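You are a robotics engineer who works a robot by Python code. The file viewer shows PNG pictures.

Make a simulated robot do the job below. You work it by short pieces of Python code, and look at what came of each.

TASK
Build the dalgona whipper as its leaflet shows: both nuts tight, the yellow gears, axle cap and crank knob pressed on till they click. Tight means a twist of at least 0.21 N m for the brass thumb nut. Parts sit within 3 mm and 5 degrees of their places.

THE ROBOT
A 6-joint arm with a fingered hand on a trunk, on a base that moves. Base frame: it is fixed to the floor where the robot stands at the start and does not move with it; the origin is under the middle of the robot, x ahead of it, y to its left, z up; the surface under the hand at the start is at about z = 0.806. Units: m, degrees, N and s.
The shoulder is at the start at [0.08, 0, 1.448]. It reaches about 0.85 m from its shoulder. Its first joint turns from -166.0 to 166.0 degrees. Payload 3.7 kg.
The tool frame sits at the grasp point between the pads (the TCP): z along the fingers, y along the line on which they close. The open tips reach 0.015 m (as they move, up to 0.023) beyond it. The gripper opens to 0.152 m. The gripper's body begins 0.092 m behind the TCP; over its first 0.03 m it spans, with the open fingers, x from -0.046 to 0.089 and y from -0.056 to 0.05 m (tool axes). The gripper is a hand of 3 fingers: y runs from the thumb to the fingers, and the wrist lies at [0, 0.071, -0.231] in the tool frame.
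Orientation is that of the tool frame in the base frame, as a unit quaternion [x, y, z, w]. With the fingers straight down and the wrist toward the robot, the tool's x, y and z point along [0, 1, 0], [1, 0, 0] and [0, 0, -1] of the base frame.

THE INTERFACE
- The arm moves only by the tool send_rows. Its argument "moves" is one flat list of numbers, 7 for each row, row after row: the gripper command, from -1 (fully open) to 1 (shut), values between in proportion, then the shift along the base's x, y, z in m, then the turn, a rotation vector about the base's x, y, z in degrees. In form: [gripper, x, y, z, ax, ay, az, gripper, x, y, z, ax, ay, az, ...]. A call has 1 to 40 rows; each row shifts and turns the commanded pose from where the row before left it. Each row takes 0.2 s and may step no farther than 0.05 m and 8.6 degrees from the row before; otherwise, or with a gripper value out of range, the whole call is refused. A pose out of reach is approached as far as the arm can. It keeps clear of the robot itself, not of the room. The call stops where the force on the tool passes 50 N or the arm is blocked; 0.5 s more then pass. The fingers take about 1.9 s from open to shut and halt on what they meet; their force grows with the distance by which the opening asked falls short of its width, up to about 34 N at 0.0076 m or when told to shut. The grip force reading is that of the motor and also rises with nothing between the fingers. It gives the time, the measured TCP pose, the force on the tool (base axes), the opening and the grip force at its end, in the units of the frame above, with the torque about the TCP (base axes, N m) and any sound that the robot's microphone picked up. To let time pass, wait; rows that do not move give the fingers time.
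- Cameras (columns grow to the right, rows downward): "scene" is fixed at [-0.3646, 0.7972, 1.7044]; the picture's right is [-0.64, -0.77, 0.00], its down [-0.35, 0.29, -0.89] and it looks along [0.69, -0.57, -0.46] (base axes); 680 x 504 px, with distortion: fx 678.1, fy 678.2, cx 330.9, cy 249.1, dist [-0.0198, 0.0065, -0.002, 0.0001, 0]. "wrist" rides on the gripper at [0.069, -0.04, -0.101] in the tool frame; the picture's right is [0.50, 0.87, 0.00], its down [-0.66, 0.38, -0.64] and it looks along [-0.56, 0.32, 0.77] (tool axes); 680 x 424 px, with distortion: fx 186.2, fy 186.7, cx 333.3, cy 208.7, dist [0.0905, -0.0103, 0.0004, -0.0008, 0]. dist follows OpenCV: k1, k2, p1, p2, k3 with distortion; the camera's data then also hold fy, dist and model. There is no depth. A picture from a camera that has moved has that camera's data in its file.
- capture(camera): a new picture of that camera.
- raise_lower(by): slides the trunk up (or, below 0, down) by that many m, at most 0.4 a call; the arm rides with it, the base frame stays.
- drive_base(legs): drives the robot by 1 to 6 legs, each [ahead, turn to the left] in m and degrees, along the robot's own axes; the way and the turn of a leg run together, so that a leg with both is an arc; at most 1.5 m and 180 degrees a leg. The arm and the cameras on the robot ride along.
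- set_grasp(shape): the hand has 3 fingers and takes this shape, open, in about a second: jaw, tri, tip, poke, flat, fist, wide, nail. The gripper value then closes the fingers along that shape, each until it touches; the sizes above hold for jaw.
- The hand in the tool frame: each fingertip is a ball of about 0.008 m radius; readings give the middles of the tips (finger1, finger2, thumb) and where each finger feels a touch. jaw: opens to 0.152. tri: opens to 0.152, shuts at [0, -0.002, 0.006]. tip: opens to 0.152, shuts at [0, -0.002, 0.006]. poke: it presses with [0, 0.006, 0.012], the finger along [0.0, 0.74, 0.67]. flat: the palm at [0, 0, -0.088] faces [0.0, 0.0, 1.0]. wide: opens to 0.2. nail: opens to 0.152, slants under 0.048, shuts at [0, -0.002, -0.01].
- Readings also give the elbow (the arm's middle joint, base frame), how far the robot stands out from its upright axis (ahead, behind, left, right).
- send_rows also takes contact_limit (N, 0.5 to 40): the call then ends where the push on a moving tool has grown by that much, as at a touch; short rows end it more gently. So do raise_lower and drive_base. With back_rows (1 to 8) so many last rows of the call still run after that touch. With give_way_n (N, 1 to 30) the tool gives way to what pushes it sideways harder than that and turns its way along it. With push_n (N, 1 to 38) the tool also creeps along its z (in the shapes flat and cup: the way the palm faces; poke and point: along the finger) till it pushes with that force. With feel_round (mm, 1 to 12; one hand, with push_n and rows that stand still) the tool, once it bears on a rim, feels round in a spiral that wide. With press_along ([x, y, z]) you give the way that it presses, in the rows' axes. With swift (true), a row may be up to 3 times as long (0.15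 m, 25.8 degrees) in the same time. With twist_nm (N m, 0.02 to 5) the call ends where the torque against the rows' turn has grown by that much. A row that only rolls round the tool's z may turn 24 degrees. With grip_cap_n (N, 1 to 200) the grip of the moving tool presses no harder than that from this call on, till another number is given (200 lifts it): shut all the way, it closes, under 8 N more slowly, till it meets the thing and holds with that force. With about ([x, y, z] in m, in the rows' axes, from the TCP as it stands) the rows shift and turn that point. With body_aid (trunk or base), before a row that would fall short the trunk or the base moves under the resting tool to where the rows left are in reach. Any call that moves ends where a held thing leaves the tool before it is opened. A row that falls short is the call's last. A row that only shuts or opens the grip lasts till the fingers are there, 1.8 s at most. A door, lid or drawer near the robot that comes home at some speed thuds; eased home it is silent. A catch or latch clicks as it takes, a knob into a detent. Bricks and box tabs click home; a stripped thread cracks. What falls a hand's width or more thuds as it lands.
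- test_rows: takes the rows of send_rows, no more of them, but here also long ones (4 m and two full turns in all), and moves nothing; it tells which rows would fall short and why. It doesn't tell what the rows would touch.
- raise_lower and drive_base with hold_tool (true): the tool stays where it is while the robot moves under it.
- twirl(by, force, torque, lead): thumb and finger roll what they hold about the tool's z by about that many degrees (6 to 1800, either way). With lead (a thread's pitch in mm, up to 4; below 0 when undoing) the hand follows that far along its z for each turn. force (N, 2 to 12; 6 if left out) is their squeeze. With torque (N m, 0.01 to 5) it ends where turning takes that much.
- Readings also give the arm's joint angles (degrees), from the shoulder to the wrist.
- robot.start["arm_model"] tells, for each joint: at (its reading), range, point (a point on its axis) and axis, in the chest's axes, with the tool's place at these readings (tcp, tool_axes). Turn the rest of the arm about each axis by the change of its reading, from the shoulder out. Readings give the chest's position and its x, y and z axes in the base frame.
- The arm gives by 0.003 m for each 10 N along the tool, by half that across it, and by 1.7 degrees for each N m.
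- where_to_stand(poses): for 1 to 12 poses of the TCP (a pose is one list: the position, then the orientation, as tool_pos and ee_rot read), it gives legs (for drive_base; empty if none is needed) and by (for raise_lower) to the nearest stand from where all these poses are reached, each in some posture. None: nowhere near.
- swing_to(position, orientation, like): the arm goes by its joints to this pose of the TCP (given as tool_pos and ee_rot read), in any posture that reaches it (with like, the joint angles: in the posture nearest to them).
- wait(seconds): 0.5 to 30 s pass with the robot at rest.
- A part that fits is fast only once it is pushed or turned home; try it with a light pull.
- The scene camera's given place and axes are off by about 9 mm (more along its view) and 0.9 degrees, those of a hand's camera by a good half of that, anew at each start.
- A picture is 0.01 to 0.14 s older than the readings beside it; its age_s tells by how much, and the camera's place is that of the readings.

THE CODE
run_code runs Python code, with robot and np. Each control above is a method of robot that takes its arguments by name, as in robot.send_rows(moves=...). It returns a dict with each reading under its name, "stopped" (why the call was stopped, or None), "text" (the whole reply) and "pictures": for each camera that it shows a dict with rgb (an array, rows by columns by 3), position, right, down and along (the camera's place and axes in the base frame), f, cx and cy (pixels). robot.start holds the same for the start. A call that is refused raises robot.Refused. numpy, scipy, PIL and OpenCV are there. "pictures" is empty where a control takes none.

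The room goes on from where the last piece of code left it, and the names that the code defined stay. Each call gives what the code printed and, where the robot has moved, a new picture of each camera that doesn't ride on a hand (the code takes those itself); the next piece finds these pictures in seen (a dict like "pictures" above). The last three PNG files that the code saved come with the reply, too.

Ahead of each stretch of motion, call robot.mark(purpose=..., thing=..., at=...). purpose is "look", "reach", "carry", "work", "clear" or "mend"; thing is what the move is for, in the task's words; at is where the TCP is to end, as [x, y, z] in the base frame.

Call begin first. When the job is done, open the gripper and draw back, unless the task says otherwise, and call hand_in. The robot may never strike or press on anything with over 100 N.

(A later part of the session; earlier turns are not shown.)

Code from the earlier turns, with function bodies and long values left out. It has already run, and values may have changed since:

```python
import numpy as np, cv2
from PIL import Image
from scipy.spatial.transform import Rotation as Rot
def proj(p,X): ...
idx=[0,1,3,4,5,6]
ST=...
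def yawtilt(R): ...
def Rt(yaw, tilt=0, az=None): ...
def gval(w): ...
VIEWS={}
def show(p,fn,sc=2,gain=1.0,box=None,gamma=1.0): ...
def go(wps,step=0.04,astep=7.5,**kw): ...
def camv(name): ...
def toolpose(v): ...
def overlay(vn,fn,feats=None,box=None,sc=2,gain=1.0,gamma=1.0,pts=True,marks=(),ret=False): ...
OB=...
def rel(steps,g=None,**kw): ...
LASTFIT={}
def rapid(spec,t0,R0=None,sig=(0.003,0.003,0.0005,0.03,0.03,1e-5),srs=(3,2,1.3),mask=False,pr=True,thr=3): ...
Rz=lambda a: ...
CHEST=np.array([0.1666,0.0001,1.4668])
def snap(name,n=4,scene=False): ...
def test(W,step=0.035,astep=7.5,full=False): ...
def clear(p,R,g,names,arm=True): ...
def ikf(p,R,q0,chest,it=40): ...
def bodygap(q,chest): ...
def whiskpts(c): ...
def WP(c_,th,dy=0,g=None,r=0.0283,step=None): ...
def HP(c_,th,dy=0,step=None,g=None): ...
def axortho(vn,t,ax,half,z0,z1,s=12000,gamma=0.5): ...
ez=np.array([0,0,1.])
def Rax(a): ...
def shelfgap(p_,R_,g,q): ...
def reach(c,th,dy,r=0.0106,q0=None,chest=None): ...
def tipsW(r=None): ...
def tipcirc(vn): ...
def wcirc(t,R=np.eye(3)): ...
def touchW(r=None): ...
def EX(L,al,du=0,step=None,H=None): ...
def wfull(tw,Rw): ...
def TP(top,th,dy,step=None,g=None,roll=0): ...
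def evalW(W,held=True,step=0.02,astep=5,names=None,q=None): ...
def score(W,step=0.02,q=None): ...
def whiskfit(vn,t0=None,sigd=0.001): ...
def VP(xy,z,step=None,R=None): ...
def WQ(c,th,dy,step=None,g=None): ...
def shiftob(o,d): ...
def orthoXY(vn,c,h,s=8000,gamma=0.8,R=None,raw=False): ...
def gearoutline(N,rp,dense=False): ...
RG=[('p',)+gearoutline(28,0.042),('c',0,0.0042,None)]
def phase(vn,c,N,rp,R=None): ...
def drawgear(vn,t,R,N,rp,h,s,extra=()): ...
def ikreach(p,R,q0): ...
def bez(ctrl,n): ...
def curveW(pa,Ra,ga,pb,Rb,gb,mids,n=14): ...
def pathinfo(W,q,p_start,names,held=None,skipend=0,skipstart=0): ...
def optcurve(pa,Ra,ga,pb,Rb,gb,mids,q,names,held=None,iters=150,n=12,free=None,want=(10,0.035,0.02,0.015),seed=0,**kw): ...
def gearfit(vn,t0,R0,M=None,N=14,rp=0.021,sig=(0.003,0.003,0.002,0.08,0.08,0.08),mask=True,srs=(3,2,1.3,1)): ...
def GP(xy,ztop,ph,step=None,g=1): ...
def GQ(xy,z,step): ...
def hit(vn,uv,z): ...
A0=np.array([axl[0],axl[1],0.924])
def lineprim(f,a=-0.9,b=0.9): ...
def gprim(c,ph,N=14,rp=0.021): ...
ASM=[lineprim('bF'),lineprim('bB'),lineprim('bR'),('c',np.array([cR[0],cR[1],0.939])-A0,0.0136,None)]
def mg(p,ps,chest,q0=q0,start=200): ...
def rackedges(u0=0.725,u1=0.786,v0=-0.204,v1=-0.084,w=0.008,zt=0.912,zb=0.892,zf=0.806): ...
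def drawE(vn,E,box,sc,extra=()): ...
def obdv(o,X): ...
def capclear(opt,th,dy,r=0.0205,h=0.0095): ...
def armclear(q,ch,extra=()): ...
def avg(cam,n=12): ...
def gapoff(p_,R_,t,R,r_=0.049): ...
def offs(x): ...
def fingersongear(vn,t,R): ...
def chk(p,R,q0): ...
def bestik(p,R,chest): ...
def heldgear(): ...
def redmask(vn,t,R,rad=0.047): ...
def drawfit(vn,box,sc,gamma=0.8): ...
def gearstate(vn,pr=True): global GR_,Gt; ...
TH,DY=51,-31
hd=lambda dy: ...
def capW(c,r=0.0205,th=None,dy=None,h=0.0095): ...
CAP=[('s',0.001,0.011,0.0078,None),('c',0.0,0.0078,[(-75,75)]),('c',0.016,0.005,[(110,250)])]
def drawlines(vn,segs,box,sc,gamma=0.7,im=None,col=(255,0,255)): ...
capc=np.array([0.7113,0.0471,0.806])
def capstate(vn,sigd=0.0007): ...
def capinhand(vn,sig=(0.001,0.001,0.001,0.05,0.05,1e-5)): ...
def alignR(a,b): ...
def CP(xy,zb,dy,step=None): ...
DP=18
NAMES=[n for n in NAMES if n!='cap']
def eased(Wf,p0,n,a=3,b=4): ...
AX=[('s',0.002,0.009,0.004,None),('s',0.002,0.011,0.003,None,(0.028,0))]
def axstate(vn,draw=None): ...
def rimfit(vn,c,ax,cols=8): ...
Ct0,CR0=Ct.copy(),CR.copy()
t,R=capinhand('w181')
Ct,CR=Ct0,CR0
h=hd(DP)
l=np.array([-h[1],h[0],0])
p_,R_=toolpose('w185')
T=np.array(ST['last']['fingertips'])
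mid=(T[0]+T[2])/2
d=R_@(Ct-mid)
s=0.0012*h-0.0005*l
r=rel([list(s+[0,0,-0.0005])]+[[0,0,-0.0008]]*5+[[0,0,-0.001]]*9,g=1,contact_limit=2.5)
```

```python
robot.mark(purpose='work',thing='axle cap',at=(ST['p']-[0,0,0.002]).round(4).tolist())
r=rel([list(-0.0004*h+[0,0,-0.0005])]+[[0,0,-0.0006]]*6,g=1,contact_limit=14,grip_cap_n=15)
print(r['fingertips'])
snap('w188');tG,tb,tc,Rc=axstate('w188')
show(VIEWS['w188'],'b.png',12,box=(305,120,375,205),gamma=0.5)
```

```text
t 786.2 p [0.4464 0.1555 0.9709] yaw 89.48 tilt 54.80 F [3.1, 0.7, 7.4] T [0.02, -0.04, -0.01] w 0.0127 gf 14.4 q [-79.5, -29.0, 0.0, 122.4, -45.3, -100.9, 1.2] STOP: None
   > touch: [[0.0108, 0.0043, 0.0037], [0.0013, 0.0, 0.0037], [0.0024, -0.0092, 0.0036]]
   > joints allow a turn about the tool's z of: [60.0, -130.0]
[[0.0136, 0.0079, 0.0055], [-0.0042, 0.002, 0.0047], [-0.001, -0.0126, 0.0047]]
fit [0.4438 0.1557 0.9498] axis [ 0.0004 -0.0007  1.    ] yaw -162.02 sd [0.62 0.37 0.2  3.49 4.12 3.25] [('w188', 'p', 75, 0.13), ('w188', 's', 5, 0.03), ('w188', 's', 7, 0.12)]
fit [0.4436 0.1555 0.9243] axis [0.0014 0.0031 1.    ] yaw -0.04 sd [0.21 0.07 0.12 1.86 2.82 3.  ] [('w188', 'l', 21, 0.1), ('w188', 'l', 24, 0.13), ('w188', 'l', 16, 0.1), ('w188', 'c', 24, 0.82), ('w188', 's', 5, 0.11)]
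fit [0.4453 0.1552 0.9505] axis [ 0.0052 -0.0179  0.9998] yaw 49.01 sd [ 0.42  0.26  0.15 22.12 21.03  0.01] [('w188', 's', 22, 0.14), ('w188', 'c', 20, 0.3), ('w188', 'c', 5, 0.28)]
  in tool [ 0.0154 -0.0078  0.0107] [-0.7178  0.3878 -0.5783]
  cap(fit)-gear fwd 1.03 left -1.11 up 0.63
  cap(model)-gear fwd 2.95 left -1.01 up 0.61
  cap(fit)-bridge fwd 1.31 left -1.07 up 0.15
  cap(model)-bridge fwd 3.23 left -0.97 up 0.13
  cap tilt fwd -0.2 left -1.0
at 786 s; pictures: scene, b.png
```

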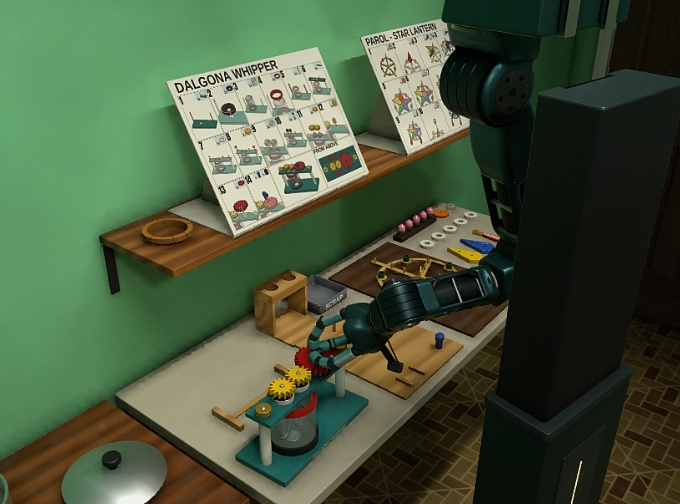

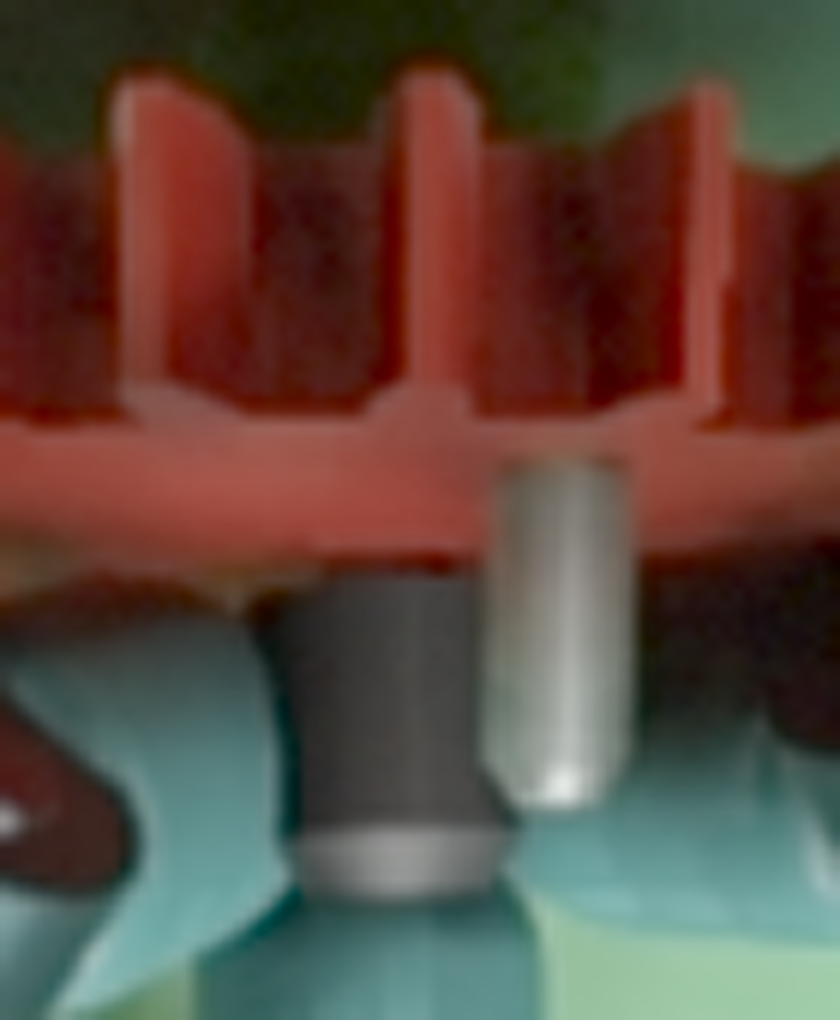

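```python
r=rel([list(0.0002*h+[0,0,-0.0007])]*3+[[0,0,-0.0007]]*3,g=1,contact_limit=11)
print(r['fingertips'],touchW())
snap('w189');tG,tb,tc,Rc=axstate('w189')
show(VIEWS['w189'],'b.png',12,box=(305,120,375,205),gamma=0.5)
```

```text
t 788.5 p [0.4483 0.1555 0.9718] yaw 89.48 tilt 55.08 F [1.4, -0.9, 0.2] T [-0.01, -0.03, 0.04] w 0.0086 gf 13.2 q [-79.7, -28.8, 0.0, 122.7, -45.5, -101.4, 1.0] STOP: stopped in row 6: the force on the tool changed by as much as was asked; the commanded pose now lies on the row's line, as far along as the tool got
   > touch: [[0.0109, 0.0025, 0.0045], -, [0.0033, -0.0101, 0.0058]]
   > joints allow a turn about the tool's z of: [60.0, -130.0]
   > heard: snap
   > stopped in row 6: the force on the tool changed by as much as was asked; the commanded pose now lies on the row's line, as far along as the tool got
[[0.0134, 0.008, 0.0062], [-0.0058, 0.0035, 0.0051], [-0.0002, -0.0125, 0.0062]] [[0.4668, 0.0711, 0.9625], None, [0.4726, 0.0575, 0.962]]
fit [0.4458 0.1572 0.9497] axis [ 0.0052 -0.0032  1.    ] yaw -161.18 sd [0.69 0.42 0.2  3.27 4.1  3.21] [('w189', 'p', 87, 0.26), ('w189', 's', 9, 0.37), ('w189', 's', 9, 0.15)]
fit [0.4439 0.1558 0.9247] axis [0.0048 0.0025 1.    ] yaw -0.28 sd [0.14 0.06 0.06 0.96 2.78 1.02] [('w189', 'l', 23, 0.17), ('w189', 'l', 24, 0.23), ('w189', 'l', 17, 0.16), ('w189', 'c', 20, 0.94), ('w189', 'c', 5, 0.72), ('w189', 's', 7, 0.53)]
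fit [0.447  0.1561 0.9514] axis [ 0.1068 -0.0402  0.9935] yaw 49.08 sd [ 0.43  0.26  0.11 15.72 17.73  0.01] [('w189', 's', 24, 0.34), ('w189', 'c', 9, 0.28), ('w189', 'c', 12, 0.25), ('w189', 'c', 14, 0.27)]
  in tool [ 0.0154 -0.0081  0.0119] [-0.7875  0.3471 -0.5093]
  cap(fit)-gear fwd 0.54 left -1.55 up 1.70
  cap(model)-gear fwd 1.59 left -1.21 up 2.53
  cap(fit)-bridge fwd 2.93 left -1.23 up 0.73
  cap(model)-bridge fwd 3.99 left -0.89 up 1.57
  cap tilt fwd 4.2 left -5.0
at 788 s; pictures: scene, b.png
```

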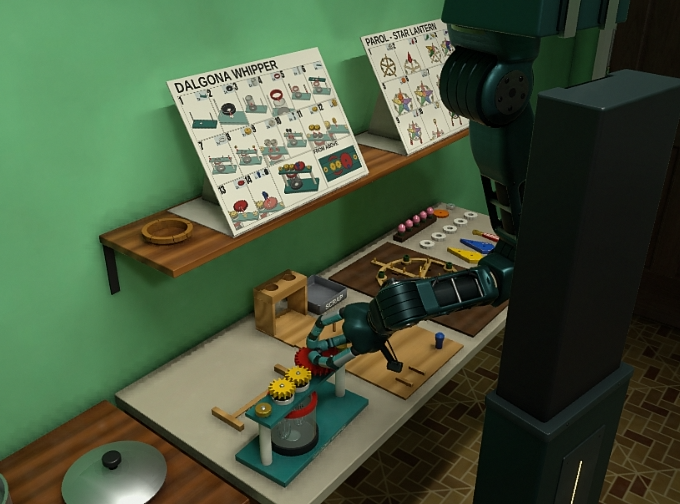

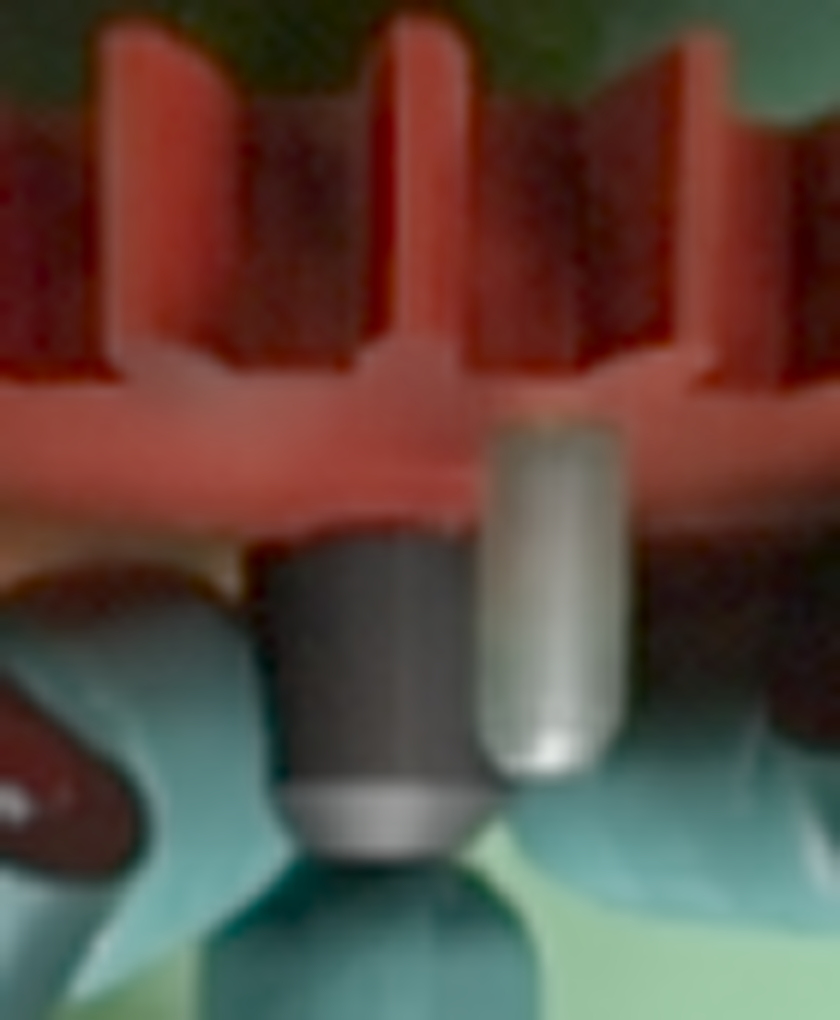

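```python
r=rel([[0,0,0.0007]]*3,g=1,contact_limit=3)
print(r['fingertips'],touchW())
snap('w190')
Image.fromarray(np.hstack([overlay(v,None,[],(315,135,365,205),10,gamma=0.5,ret=True,pts=False) for v in ('w189','w190')])).save('b.png')
```

```text
t 789.2 p [0.4481 0.1548 0.9745] yaw 89.48 tilt 54.94 F [3.3, 0.3, 3.5] T [0.06, -0.01, 0.01] w 0.009 gf 15.5 q [-79.2, -28.6, 0.0, 122.9, -45.6, -101.4, 0.3] STOP: stopped in row 1: the force on the tool changed by as much as was asked; the commanded pose now lies on the row's line, as far along as the tool got
   > joints allow a turn about the tool's z of: [60.0, -130.0]
   > stopped in row 1: the force on the tool changed by as much as was asked; the commanded pose now lies on the row's line, as far along as the tool got
[[0.0073, 0.0041, 0.0022], [-0.0004, 0.0005, 0.0034], [0.0002, -0.0086, 0.0022]] []
at 789 s; pictures: scene, b.png
```

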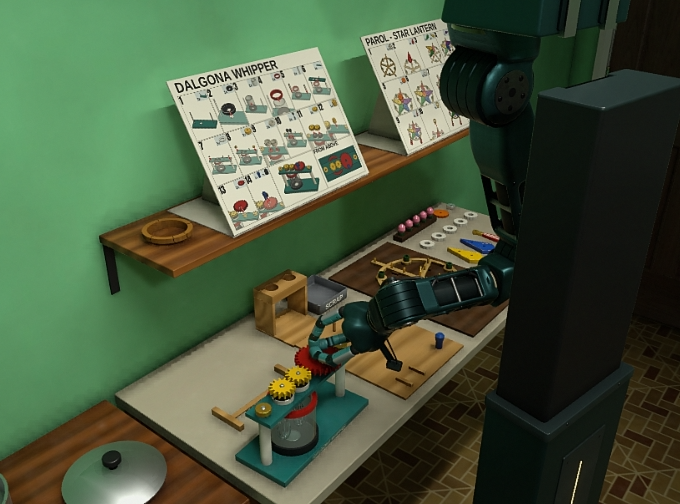

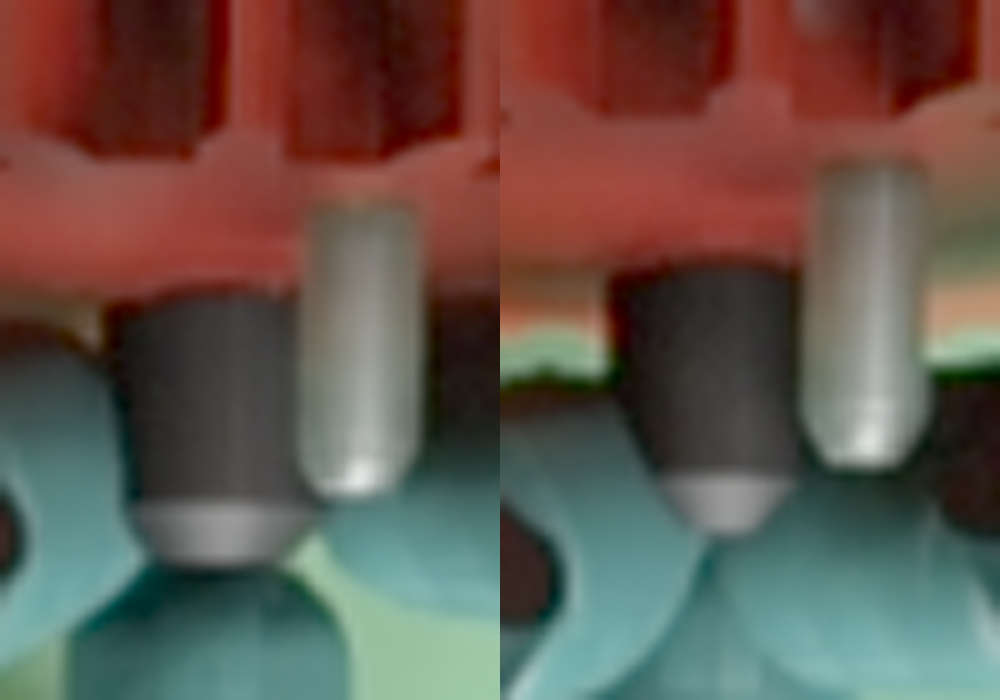

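```python
go_=gval(0.025)
r=rel([[0,0,0,0,0,0,go_],list(-0.0025*h+0.0005*l+[0,0,-0.001])+[0,0,0,go_],list(-0.0015*h+0.0003*l+[0,0,-0.0015])+[0,0,0,go_]]+[[0,0,-0.0007,0,0,0,go_]]*3,grip_cap_n=8)
print(r['fingertips'],touchW())
snap('w191')
tb,Rb=rapid({'w191':[('l',np.array([-0.0074,-0.0813,0]),np.array([-0.0661,0.1397,0])),('l',np.array([-0.0074,-0.0813,-0.008]),np.array([-0.0661,0.1397,-0.008])),ASM[2],('c',np.array([0.018,-0.0687,0.015]),0.0136,None)]},A0,np.eye(3),sig=(0.003,0.003,0.002,0.004,0.004,0.004),srs=(3,2,1.3,1),mask=True)
p_,R_=toolpose('w191')
for x in r['fingertips']: d=p_+R_@np.array(x)-tb-[0,0,0.026];print('fwd %.1f left %.1f up %.1f'%(d@h*1000,d@l*1000,d[2]*1000))
show(VIEWS['w191'],'b.png',9,box=(290,130,390,215),gamma=0.5)
```

```text
t 792.1 p [0.4422 0.1539 0.9698] yaw 89.48 tilt 54.94 F [0.3, 0.4, 6.9] T [-0.05, 0.05, 0.0] w 0.0243 gf 0.1 q [-81.2, -29.2, 0.0, 122.3, -45.2, -102.0, 2.5] STOP: None
   > touch: [[0.0254, 0.0093, 0.011], -, [0.005, -0.0212, 0.0153]]
   > joints allow a turn about the tool's z of: [60.0, -130.0]
[[0.0178, 0.01, 0.0059], [-0.0167, 0.0101, 0.0066], [-0.0006, -0.0196, 0.0063]] [[0.4566, 0.0832, 0.9492], None, [0.4725, 0.0499, 0.9489]]
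fit [0.4463 0.1545 0.9225] axis [0.0046 0.0012 1.    ] yaw 0.15 sd [0.38 0.11 0.15 1.83 2.69 3.12] [('w191', 'l', 23, 0.14), ('w191', 'l', 24, 0.17), ('w191', 'l', 18, 0.24), ('w191', 'c', 44, 0.38)]
fwd -4.6 left 18.6 up 9.2
fwd 13.2 left 1.6 up 33.4
fwd -3.7 left -16.2 up 10.2
at 792 s; pictures: scene, b.png
```

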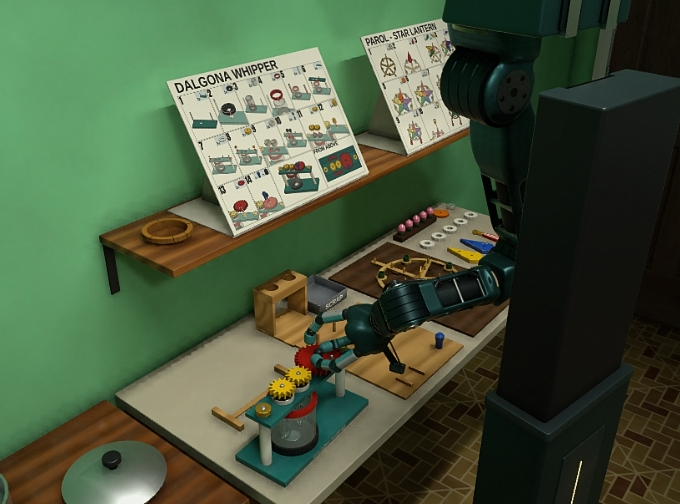

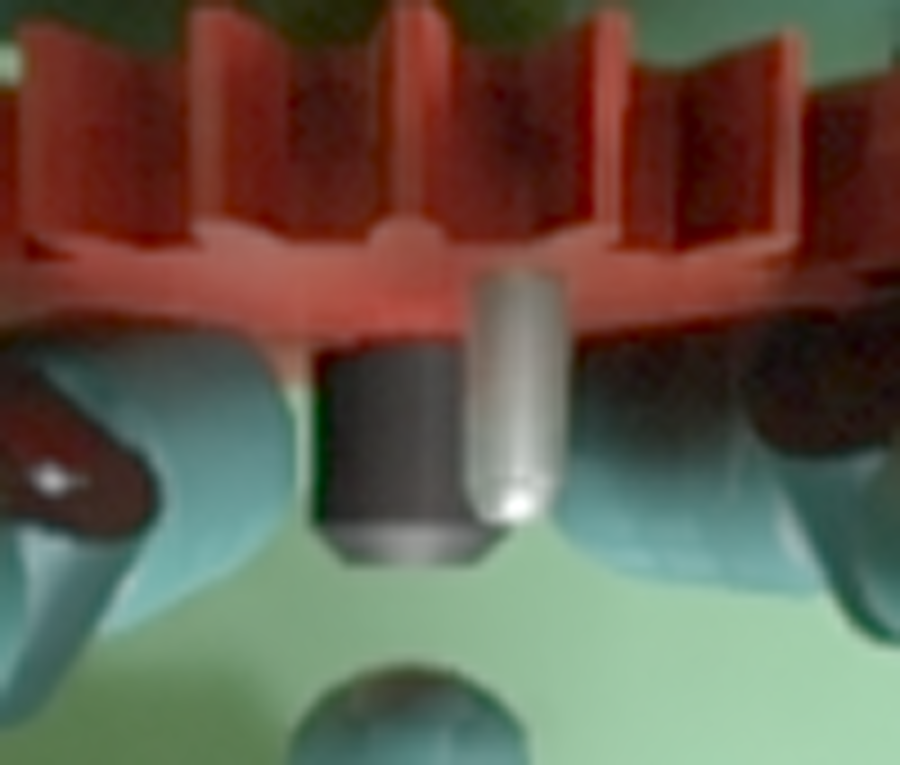

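```python
r=rel([list(0.0005*h+[0,0,0.0012])+[0,0,0,go_],list(0.002*h-0.001*l)+[0,0,0,go_],[0,0,-0.0003,0,0,0,1],[0,0,0,0,0,0,1],[0,0,0,0,0,0,1]],grip_cap_n=8)
print(r['fingertips'],touchW())
snap('w192')
r=rel([[0,0,0.0006]]*3+[[0,0,0]]*3,g=1)
print(r['fingertips'],touchW())
snap('w193')
Image.fromarray(np.hstack([overlay(v,None,[],(315,135,365,205),10,gamma=0.5,ret=True,pts=False) for v in ('w192','w193')])).save('b.png')
```

```text
t 793.7 p [0.4449 0.1535 0.9701] yaw 89.48 tilt 54.60 F [1.1, -0.6, 2.6] T [0.05, -0.01, -0.01] w 0.012 gf 8.4 q [-80.2, -29.1, 0.0, 122.2, -45.2, -101.5, 1.7] STOP: None
   > mean force: [-0.39, 0.8, 2.15]
   > touch: [[0.0188, 0.0062, 0.0091], [-0.0007, 0.0008, 0.0069], [0.003, -0.0086, 0.0051]]
   > joints allow a turn about the tool's z of: [60.0, -130.0]
[[0.0157, 0.0089, 0.0047], [-0.007, 0.0039, 0.0062], [0.0005, -0.015, 0.0058]] [[0.4617, 0.0768, 0.9539], [0.4722, 0.0651, 0.9669], [0.4684, 0.0573, 0.9616]]
t 795.1 p [0.4457 0.1542 0.9691] yaw 89.48 tilt 54.51 F [2.4, -1.5, -2.1] T [-0.01, -0.02, -0.01] w 0.0104 gf 8.3 q [-80.1, -28.9, 0.0, 122.3, -45.3, -101.7, 1.4] STOP: None
   > mean force: [1.56, -0.37, -1.41]
   > touch: [[0.0105, 0.0047, 0.0046], [0.0001, 0.0013, 0.0056], [0.0023, -0.0092, 0.0044]]
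   > joints allow a turn about the tool's z of: [60.0, -130.0]
[[0.0144, 0.0082, 0.0047], [-0.0069, 0.0023, 0.0049], [0.0005, -0.0139, 0.0066]] [[0.4643, 0.0722, 0.9609], [0.4716, 0.0661, 0.9663], [0.4692, 0.0568, 0.9612]]
at 795 s; pictures: scene, b.png
```

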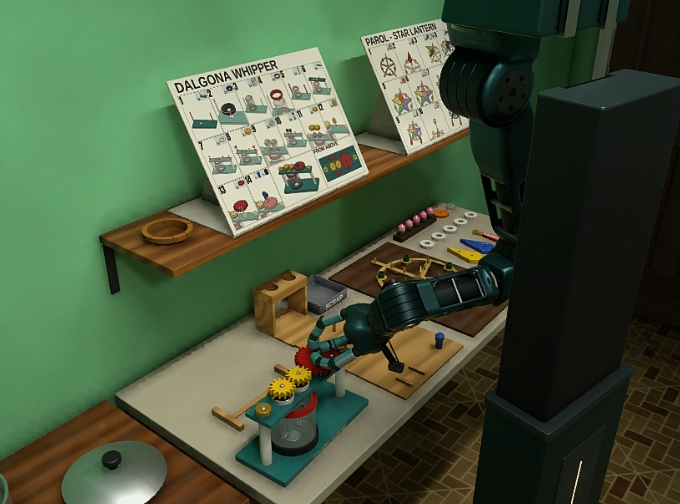

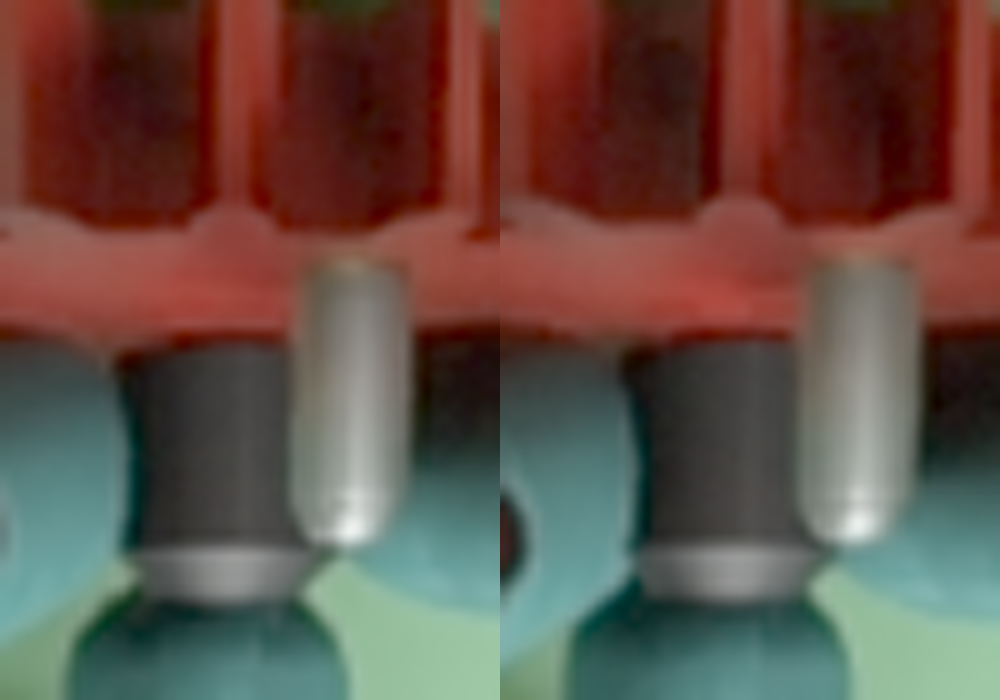

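```python
OB['cap']=('c',0.4449,0.1545,0.008,0.967);NAMES=NAMES+['cap']
knb=np.array([0.4516,-0.1986,0.806])
for ps in (60,70,80,90,100,110,120):
    print(ps,[bestik(knb+[0,0,z],Rt(ps),CHEST) for z in (0.065,0.035)])
for ps in (150,160,170,180,190):
    print(ps,[bestik([0.418,0.1465,z],Rt(ps),CHEST) for z in (1.008,0.985)])
```

```text
60 [(23, 0.098, [30, -4, 0, 96, -40, -92, -92]), (28, 0.102, [30, -3, 0, 89, -40, -87, -87])]
70 [(29, 0.087, [30, -6, 0, 98, -39, -86, -100]), (34, 0.091, [30, -5, 0, 91, -40, -81, -95])]
80 [(36, 0.077, [31, -8, 0, 100, -38, -79, -108]), (41, 0.081, [31, -7, 0, 93, -39, -74, -104])]
90 [(43, 0.068, [32, -9, 0, 102, -35, -72, -117]), (48, 0.071, [32, -9, 0, 95, -36, -67, -113])]
100 [(43, 0.06, [34, -11, 0, 104, -31, -66, -128]), (48, 0.064, [34, -10, 0, 96, -32, -60, -124])]
110 [(32, 0.055, [36, -12, 0, 105, -24, -60, -140]), (35, 0.058, [36, -12, 0, 97, -26, -54, -137])]
120 [(18, 0.051, [39, -13, 0, 105, -16, -55, -154]), (20, 0.055, [39, -13, 0, 98, -18, -49, -152])]
150 [(1, 0.072, [-59, -10, 0, 133, -45, -114, -114]), (5, 0.067, [-59, -12, 0, 129, -43, -110, -109])]
160 [(7, 0.066, [-58, -12, 0, 135, -41, -108, -120]), (11, 0.06, [-58, -14, 0, 131, -40, -104, -116])]
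170 [(10, 0.058, [-57, -14, 0, 137, -37, -102, -127]), (14, 0.053, [-57, -16, 0, 133, -37, -97, -124])]
180 [(9, 0.05, [-55, -16, 0, 138, -32, -96, -135]), (13, 0.045, [-55, -18, 0, 134, -32, -91, -132])]
190 [(7, 0.042, [-53, -18, 0, 140, -26, -90, -145]), (12, 0.036, [-53, -20, 0, 135, -26, -85, -142])]
at 795 s; pictures: none, as the robot has not moved
```

```python
PSK=100
pa=ST['p']+[0,0,0.022]-0.002*h;Ra=ST['R'].copy();qa,_=ikf(pa,Ra,ST['q'].copy(),CHEST)
pk=knb+[0,0,0.066];gk=gval(0.034)
NC=NAMES+['blkR','rail1','rail2']
mids=[[0.50,0.10,1.03,0.2,0,0,0],[0.53,-0.05,0.99,0.7,0,0,0],[0.47,-0.19,0.93,1,0,0,0]]
mids=optcurve(pa,Ra,go_,pk,Rt(PSK),gk,mids,qa,NC,iters=220,n=14,skipend=1,skipstart=1,want=(8,0.035,0.02,0.02))
Wc=curveW(pa,Ra,go_,pk,Rt(PSK),gk,mids,20)
print(pathinfo(Wc,qa.copy(),pa,NC));print(mids)
q=qa.copy()
for w in Wc:
    q,m=chk(w[0],w[1],q);c=clear(w[0],w[1],w[2],NC);k=min(c,key=c.get);print(w[0],np.round(yawtilt(w[1]),1),m,k,round(c[k],3),q[idx].round(0))
```

```text
cost 0.541 {'m': 8.2, 'body': 0.035, 'shelf': 0.095, 'ob': (0.0238, 'knob', 12), 'L': 0.438, 'dq': 16.4, 'J': 133} [  34.  -11.  104.  -31.  -66. -128.] iters 220
{'m': 8.1, 'body': 0.035, 'shelf': 0.095, 'ob': (0.0106, 'cap', 0), 'L': 0.439, 'dq': 12.0, 'J': 133, 'q': array([  33.8438,  -11.0667,    0.    ,  103.7859,  -30.5169,  -65.9124, -127.8925])}
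[[  0.5943   0.106    1.0223   0.2541 -11.2889  -1.2227 -24.332 ]
 [  0.5492  -0.0156   0.9578   0.6653  -2.0787   1.5298  -8.3897]
 [  0.43    -0.1854   0.9005   0.9432   1.0544   9.8432   1.3005]]
[0.4711 0.1425 0.9964] [86.7 51. ] (9, 0.044, 0.1497) cap 0.009 [ -69.  -26.  128.  -46. -106.  -13.]
[0.4928 0.1299 0.9986] [84.7 47.4] (9, 0.037, 0.1281) cap 0.014 [ -59.  -22.  128.  -46. -106.  -23.]
[0.5094 0.1152 0.9986] [83.4 43.8] (8, 0.035, 0.1127) cap 0.024 [ -52.  -20.  128.  -46. -107.  -32.]
[0.5213 0.0986 0.9965] [82.7 40.1] (8, 0.036, 0.1034) rg 0.031 [ -45.  -18.  128.  -45. -107.  -40.]
[0.5289 0.0804 0.9927] [82.5 36.3] (9, 0.037, 0.0995) rg 0.036 [ -38.  -16.  128.  -44. -106.  -47.]
[0.5327 0.0606 0.9875] [82.8 32.5] (9, 0.038, 0.1006) nutR 0.04 [ -31.  -15.  127.  -43. -106.  -55.]
[0.533  0.0396 0.981 ] [83.5 28.6] (11, 0.038, 0.1053) nutR 0.039 [ -25.  -15.  127.  -41. -104.  -62.]
[0.5303 0.0175 0.9735] [84.6 24.8] (12, 0.037, 0.112) nutR 0.044 [ -18.  -14.  126.  -39. -103.  -70.]
[ 0.5252 -0.0053  0.9652] [86. 21.] (15, 0.037, 0.1203) br0 0.054 [ -12.  -14.  125.  -38. -100.  -78.]
[ 0.518  -0.0286  0.9564] [87.6 17.4] (17, 0.037, 0.1285) br0 0.068 [ -6. -14. 124. -36. -98. -85.]
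[ 0.5093 -0.0519  0.9471] [89.3 13.9] (20, 0.038, 0.1387) br0 0.086 [  1. -14. 123. -35. -95. -93.]
[ 0.4996 -0.075   0.9377] [91.1 10.8] (23, 0.04, 0.1472) br0 0.107 [   6.  -14.  121.  -34.  -92. -100.]
[ 0.4894 -0.0975  0.9282] [92.9  8. ] (26, 0.042, 0.1505) knob 0.101 [  12.  -13.  119.  -33.  -89. -107.]
[ 0.4793 -0.1189  0.9188] [94.6  5.6] (30, 0.045, 0.1551) knob 0.078 [  17.  -13.  116.  -32.  -85. -113.]
[ 0.4697 -0.1388  0.9097] [96.2  3.8] (33, 0.049, 0.1605) knob 0.059 [  22.  -13.  114.  -32.  -82. -118.]
[ 0.4614 -0.1567  0.9009] [97.6  2.7] (35, 0.052, 0.1663) knob 0.044 [  25.  -12.  112.  -31.  -78. -122.]
[ 0.4548 -0.1722  0.8927] [98.7  2.1] (38, 0.056, 0.1724) knob 0.034 [  29.  -12.  109.  -31.  -75. -126.]
[ 0.4506 -0.1847  0.885 ] [99.5  1.8] (40, 0.058, 0.1782) knob 0.027 [  31.  -11.  107.  -30.  -72. -128.]
[ 0.4493 -0.1937  0.8781] [99.9  1.2] (42, 0.06, 0.1831) knob 0.022 [  33.  -11.  105.  -30.  -69. -129.]
[ 0.4516 -0.1986  0.872 ] [100.   0.] (43, 0.06, 0.1866) knob 0.019 [  34.  -11.  104.  -31.  -66. -128.]
at 795 s; pictures: none, as the robot has not moved
```

```python
robot.mark(purpose='clear',thing='axle cap',at=pa.round(4).tolist())
r=rel([[0,0,0,0,0,0,go_],list(-0.001*h+[0,0,0.004])+[0,0,0,go_],list(-0.001*h+[0,0,0.009])+[0,0,0,go_],[0,0,0.009,0,0,0,go_]])
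snap('w194',scene=True)
tG,RG_=rapid({'w194':RG[:1]+AX[1:]},[0.4449,0.1545,0.9497],Rz(197),sig=(0.001,0.001,0.001,0.008,0.008,0.04),srs=(3,2,1.3,1),mask=True)
tcp_,Rcp_=rapid({'w194':CAP},[0.4449,0.1545,0.9505],np.eye(3),sig=(0.001,0.001,0.002,1e-4,1e-4,1e-5),srs=(3,2,1.3,1),mask=True)
print(tcp_-tG)
show(VIEWS['w194'],'a.png',6,box=(255,65,435,205),gamma=0.7)
```

```text
t 797.1 p [0.4434 0.1535 0.9912] yaw 89.48 tilt 54.51 F [0.4, 0.9, -0.8] T [-0.01, 0.0, -0.01] w 0.0247 gf 0.0 q [-80.8, -29.4, 0.0, 127.4, -45.9, -105.4, -1.5] STOP: None
   > joints allow a turn about the tool's z of: [60.0, -130.0]
fit [0.445  0.1546 0.9493] axis [0.0009 0.0019 1.    ] yaw -162.53 sd [0.5  0.34 0.2  2.83 2.85 5.13] [('w194', 'p', 179, 0.29), ('w194', 's', 24, 0.23)]
fit [0.4449 0.1546 0.9505] axis [-0.  0.  1.] yaw 0.00 sd [0.39 0.23 0.12 0.1  0.1  0.01] [('w194', 's', 24, 0.07), ('w194', 'c', 20, 0.2), ('w194', 'c', 19, 0.09)]
[-0.0001 -0.      0.0011]
at 797 s; pictures: scene, a.png
```

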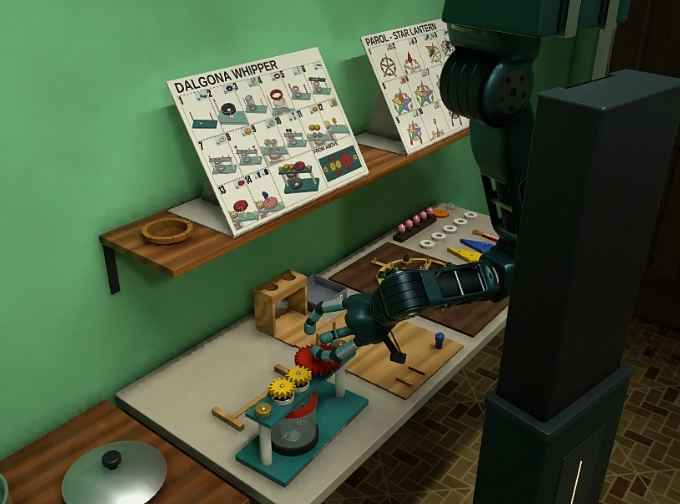

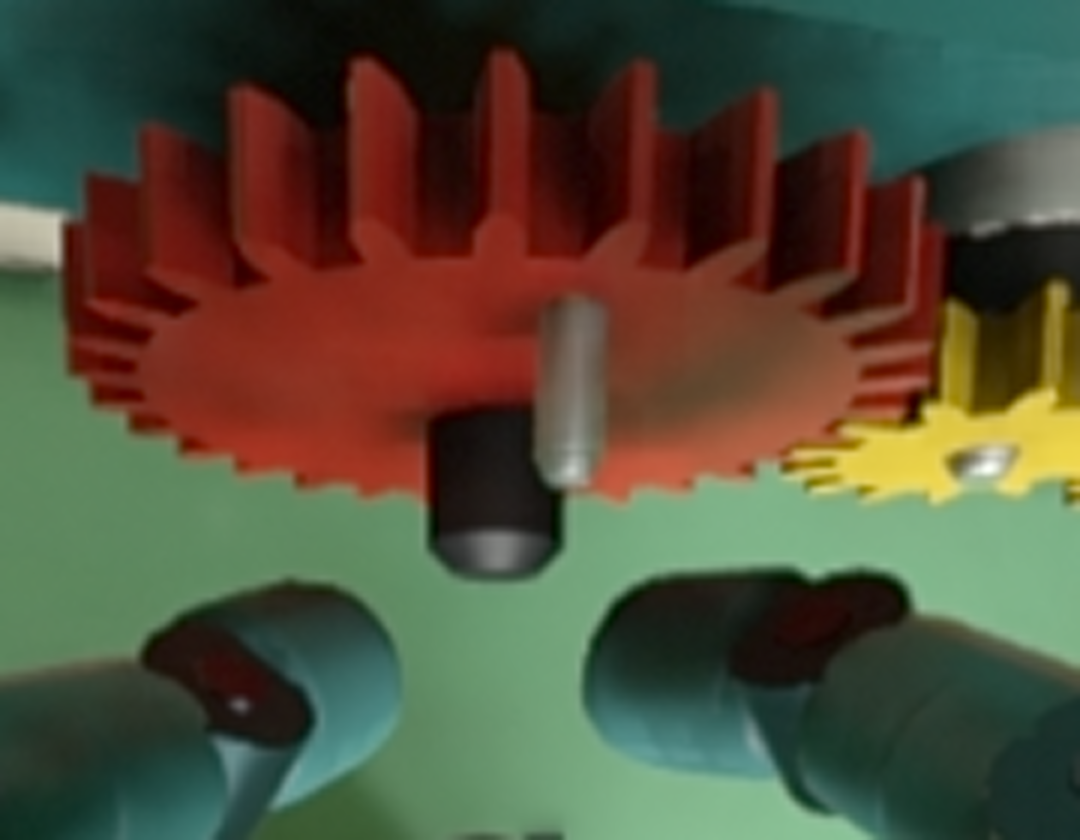

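```python
m2=mids.copy();m2[0,2]+=0.008
Wc=eased(curveW(ST['p'],ST['R'],go_,pk,Rt(PSK),gk,m2,200),ST['p'],22,a=3,b=2)
print(pathinfo(Wc,ST['q'].copy(),ST['p'],NC))
tt=test(Wc,0.04,8.5);assert 'every row is in reach' in tt
robot.mark(purpose='reach',thing='crank knob',at=(knb+[0,0,0.035]).round(4).tolist())
r=go(Wc,0.04,8.5)
snap('w195',scene=True)
show(VIEWS['w195'],'a.png',6,box=(260,110,410,240),gamma=0.7)
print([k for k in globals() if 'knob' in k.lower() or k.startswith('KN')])
```

```text
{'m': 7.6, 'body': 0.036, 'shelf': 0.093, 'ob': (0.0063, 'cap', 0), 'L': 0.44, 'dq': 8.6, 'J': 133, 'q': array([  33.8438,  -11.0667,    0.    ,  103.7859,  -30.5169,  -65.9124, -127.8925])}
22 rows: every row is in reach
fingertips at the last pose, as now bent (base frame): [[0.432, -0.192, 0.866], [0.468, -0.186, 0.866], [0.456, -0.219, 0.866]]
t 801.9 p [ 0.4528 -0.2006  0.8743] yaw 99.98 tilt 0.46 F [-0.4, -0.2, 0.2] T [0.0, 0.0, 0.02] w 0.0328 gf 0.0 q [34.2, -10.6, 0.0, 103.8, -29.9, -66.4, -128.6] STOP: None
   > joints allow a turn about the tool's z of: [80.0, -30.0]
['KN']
at 802 s; pictures: scene, a.png
```

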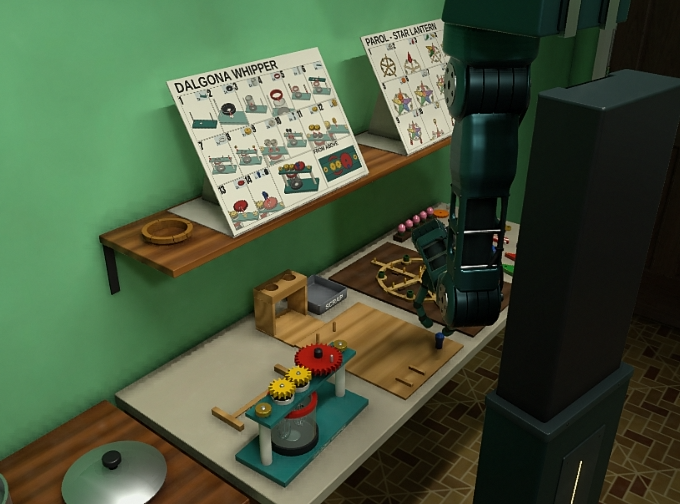

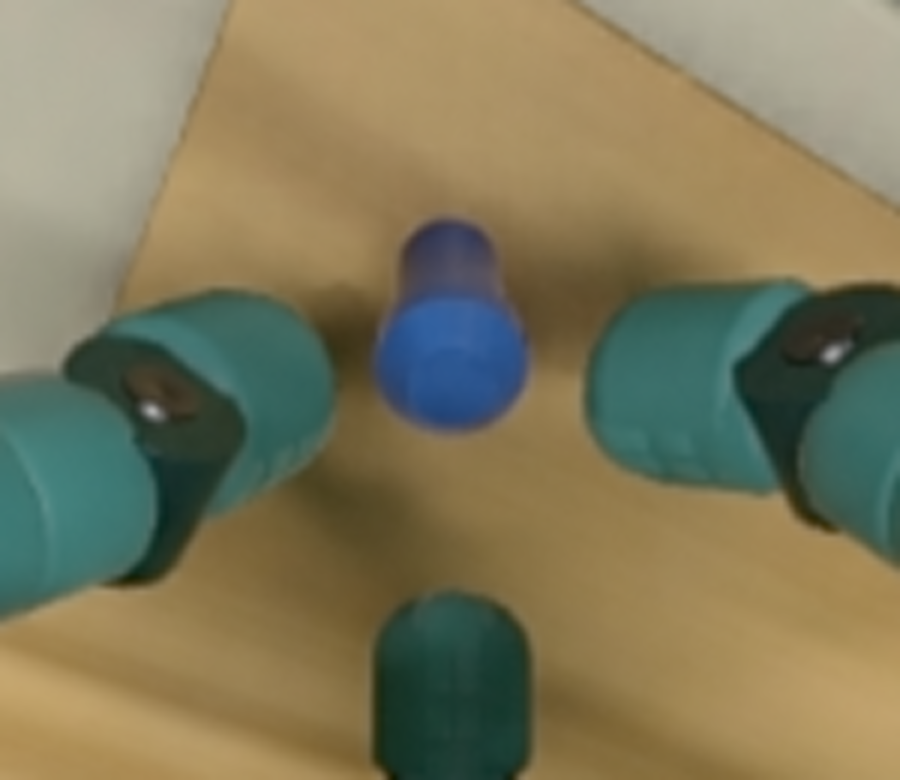

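```python
KNB=[('s',0.001,0.012,0.0075,None),('c',0.0,0.0075,[(-80,80)]),('c',0.030,0.0105,[(60,300)]),('c',0.030,0.0105,[(-50,50)]),('c',0.036,0.006,None)]
tk,Rk=rapid({'w195':KNB},knb,np.eye(3),sig=(0.003,0.003,0.0008,1e-4,1e-4,1e-5),srs=(3,2,1.3,1),mask=True)
p_,R_=toolpose('w195');print('knob base in tool',R_.T@(tk-p_), 'bulb',R_.T@(tk+[0,0,0.03]-p_))
Image.fromarray(drawfit('w195',(310,135,360,190),14)).save('a.png')
```

```text
fit [ 0.4522 -0.2007  0.8083] axis [0. 0. 1.] yaw -0.00 sd [0.21 0.19 0.51 0.1  0.1  0.01] [('w195', 's', 24, 0.44), ('w195', 'c', 22, 0.65), ('w195', 'c', 31, 0.11), ('w195', 'c', 14, 0.38), ('w195', 'c', 39, 0.23)]
knob base in tool [ 0.0009 -0.0009  0.0654] bulb [ 0.0008 -0.0007  0.0354]
at 802 s; pictures: a.png
```

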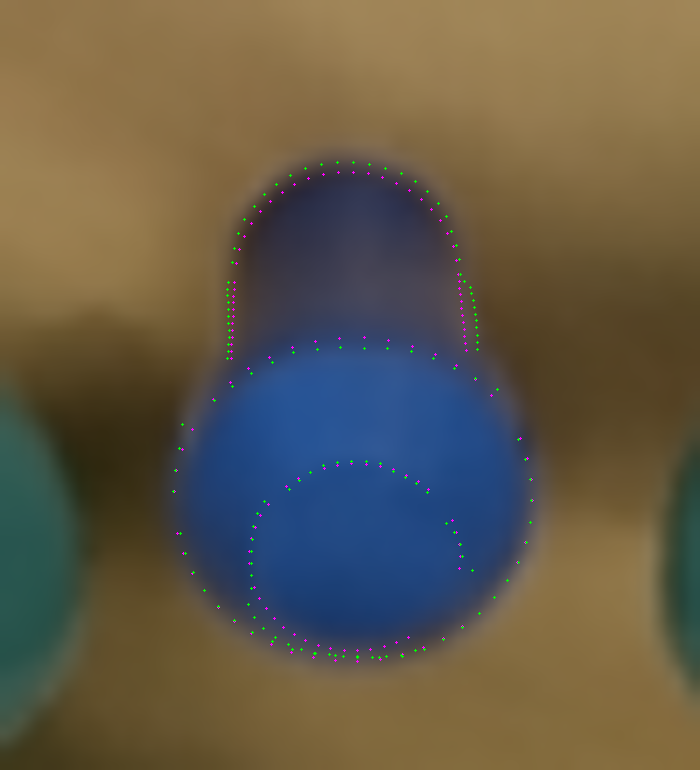

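```python
cands=[]
for v,p in VIEWS.items():
    if not v.startswith('w'): continue
    try:
        q=camv(v);c=knb+[0,0,0.018];d=c-q['position']
        if d@q['along']<0.03: continue
        uv=proj(q,c)
        if 30<uv[0]<650 and 30<uv[1]<300 and np.linalg.norm(d)<0.25:
            px=p['rgb'][int(uv[1]),int(uv[0])].astype(int)
            if px[2]>px[0]+8 and px[2]>px[1]+8: cands.append((v,round(float(np.linalg.norm(d)),3),round(float(np.degrees(np.arcsin(-d[2]/np.linalg.norm(d))))),uv.round(0)))
    except Exception as e: pass
print(cands)
def knobM(rs=0.008,rb=0.011,hb=0.031,rt=0.006,ht=0.038): return [('s',0.001,0.010,rs,None),('c',0.0,rs,[(-80,80)]),('c',hb,rb,[(60,140),(220,300)]),('c',hb,rb,[(-50,50)]),('c',ht,rt,[(-100,100)])]
res=[]
for rs in (0.0075,0.008):
  for rb in (0.0105,0.011):
    for hb in (0.028,0.030,0.032):
      for ht in (0.036,0.038,0.040):
        t,R=rapid({'w195':knobM(rs,rb,hb,0.006,ht)},[0.4518,-0.2012,0.806],np.eye(3),sig=(0.003,0.003,1e-5,1e-4,1e-4,1e-5),srs=(2,1.3),mask=True,pr=False)
        q=camv('w195');e=np.mean([np.abs(((proj(q,o[2]@R.T+t)-o[3])*o[4]).sum(1)).mean() for o in LASTFIT['ob']]);res.append((round(float(e),3),rs,rb,hb,ht,t.round(4).tolist(),len(LASTFIT['ob'])))
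for x in sorted(res)[:6]: print(x)
if cands:
    ims=[]
    for v,_,_,uv in sorted(cands,key=lambda c:c[1])[:6]:
        x0,y0=int(uv[0])-25,int(uv[1])-28;ims.append(overlay(v,None,[],(x0,y0,x0+50,y0+56),5,gamma=0.7,ret=True,pts=False))
    Image.fromarray(np.hstack(ims)).save('a.png')
```

```text
[('w0', 0.209, 73, array([302., 118.])), ('w1', 0.213, 74, array([260.,  55.])), ('w44', 0.125, 71, array([337., 133.])), ('w45', 0.092, 63, array([339., 164.])), ('w46', 0.092, 63, array([338., 164.])), ('w47', 0.136, 71, array([337., 133.])), ('w65', 0.123, 77, array([275.,  58.])), ('w66', 0.103, 75, array([273.,  70.])), ('w91', 0.146, 62, array([471.,  48.])), ('w92', 0.125, 57, array([506.,  45.])), ('w195', 0.169, 63, array([337., 164.]))]
(0.232, 0.008, 0.0105, 0.032, 0.038, [0.4525, -0.2003, 0.806], 5)
(0.253, 0.0075, 0.0105, 0.032, 0.038, [0.4523, -0.2005, 0.806], 5)
(0.253, 0.008, 0.0105, 0.032, 0.036, [0.4526, -0.2002, 0.806], 5)
(0.256, 0.008, 0.0105, 0.03, 0.036, [0.453, -0.1998, 0.806], 5)
(0.293, 0.008, 0.0105, 0.032, 0.04, [0.4524, -0.2003, 0.806], 5)
(0.323, 0.008, 0.011, 0.032, 0.036, [0.4528, -0.2, 0.806], 5)
at 802 s; pictures: a.png
```

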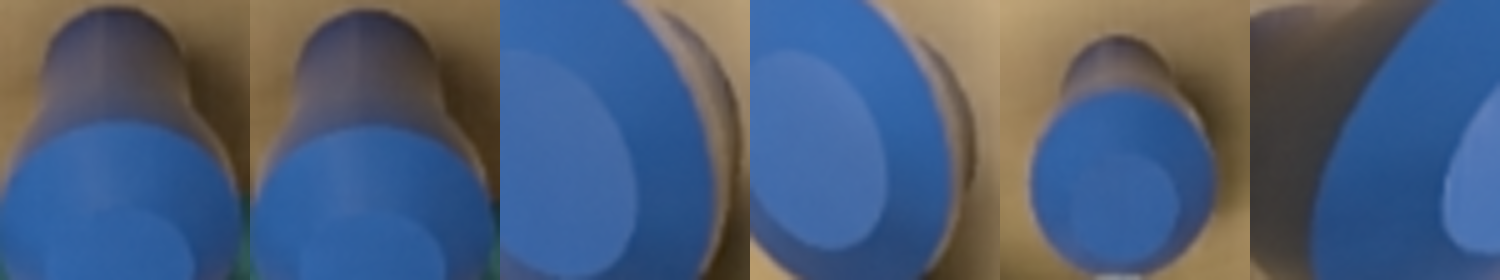

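```python
res=[]
for rs in (0.0075,0.008):
  for rb in (0.0105,0.011):
    for hb in (0.029,0.030,0.031,0.032):
      for dh in (0.005,0.006):
        es=[]
        for v in ('w44','w45','w47','w92','w195'):
            t,R=rapid({v:knobM(rs,rb,hb,0.006,hb+dh)},[0.4518,-0.1995,0.806],np.eye(3),sig=(0.003,0.003,0.0003,1e-4,1e-4,1e-5),srs=(3,2),mask=True,pr=False)
            q=camv(v);es.append(np.mean([np.median(np.abs(((proj(q,o[2]@R.T+t)-o[3])*o[4]).sum(1))) for o in LASTFIT['ob']]))
        res.append((round(float(np.mean(es)),3),rs,rb,hb,hb+dh,np.round(es,2).tolist()))
for x in sorted(res)[:6]: print(x)
_,rs,rb,hb,ht,_=sorted(res)[0];KNB=knobM(rs,rb,hb,0.006,ht)
tk,Rk=rapid({'w195':KNB},[0.4523,-0.2005,0.806],np.eye(3),sig=(0.003,0.003,0.0004,1e-4,1e-4,1e-5),srs=(2,1.3,1),mask=True)
print('bulb in tool',R_.T@(tk+[0,0,hb]-p_))
```

```text
(0.134, 0.008, 0.0105, 0.032, 0.037, [0.16, 0.09, 0.15, 0.1, 0.17])
(0.246, 0.008, 0.0105, 0.032, 0.038, [0.21, 0.28, 0.19, 0.36, 0.2])
(0.247, 0.008, 0.0105, 0.031, 0.037, [0.2, 0.27, 0.17, 0.46, 0.13])
(0.368, 0.0075, 0.0105, 0.032, 0.037, [0.41, 0.36, 0.34, 0.5, 0.23])
(0.377, 0.008, 0.0105, 0.031, 0.036, [0.22, 1.1, 0.18, 0.24, 0.15])
(0.396, 0.0075, 0.0105, 0.032, 0.038, [0.38, 0.48, 0.32, 0.6, 0.2])
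fit [ 0.4526 -0.2001  0.8057] axis [-0. -0.  1.] yaw -0.00 sd [0.13 0.12 0.34 0.1  0.1  0.01] [('w195', 's', 24, 0.19), ('w195', 'c', 22, 0.16), ('w195', 'c', 22, 0.17), ('w195', 'c', 14, 0.16), ('w195', 'c', 23, 0.16)]
bulb in tool [ 0.0003 -0.0003  0.0359]
at 802 s; pictures: none, as the robot has not moved
```

```python
g28=gval(0.028)
w=(tk+[0,0,0.029+0.006],Rt(PSK),g28)
d=w[0]-p_;print(d)
r=go([(ST['p']+d*0.45,w[1],g28),(ST['p']+d*0.8,w[1],g28),(ST['p']+d,w[1],g28)])
snap('w196');tk2,_=rapid({'w196':KNB},tk,np.eye(3),sig=(0.002,0.002,0.0006,1e-4,1e-4,1e-5),srs=(3,2,1.3,1),mask=True)
p_,R_=toolpose('w196');print('bulb in tool',R_.T@(tk2+[0,0,hb]-p_),r['fingertips'])
show(VIEWS['w196'],'a.png',8,box=(280,140,390,240),gamma=0.7)
```

```text
[-0.0002 -0.0001 -0.0329]
t 803.0 p [ 0.4528 -0.1997  0.8406] yaw 99.98 tilt 0.36 F [-0.1, -0.8, -0.6] T [-0.03, -0.02, 0.0] w 0.0273 gf 0.0 q [33.6, -10.2, 0.0, 96.1, -32.7, -60.0, -123.5] STOP: None
   > joints allow a turn about the tool's z of: [90.0, -30.0]
fit [ 0.453  -0.1994  0.8054] axis [-0. -0.  1.] yaw 0.00 sd [0.16 0.15 0.35 0.1  0.1  0.01] [('w196', 's', 15, 0.21), ('w196', 'c', 22, 0.1), ('w196', 'c', 16, 0.22), ('w196', 'c', 11, 0.11), ('w196', 'c', 22, 0.19)]
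bulb in tool [0.0001 0.     0.0032] [[0.0183, 0.0115, 0.006], [-0.0199, 0.011, 0.0053], [-0.0004, -0.0221, 0.0062]]
at 803 s; pictures: scene, a.png
```

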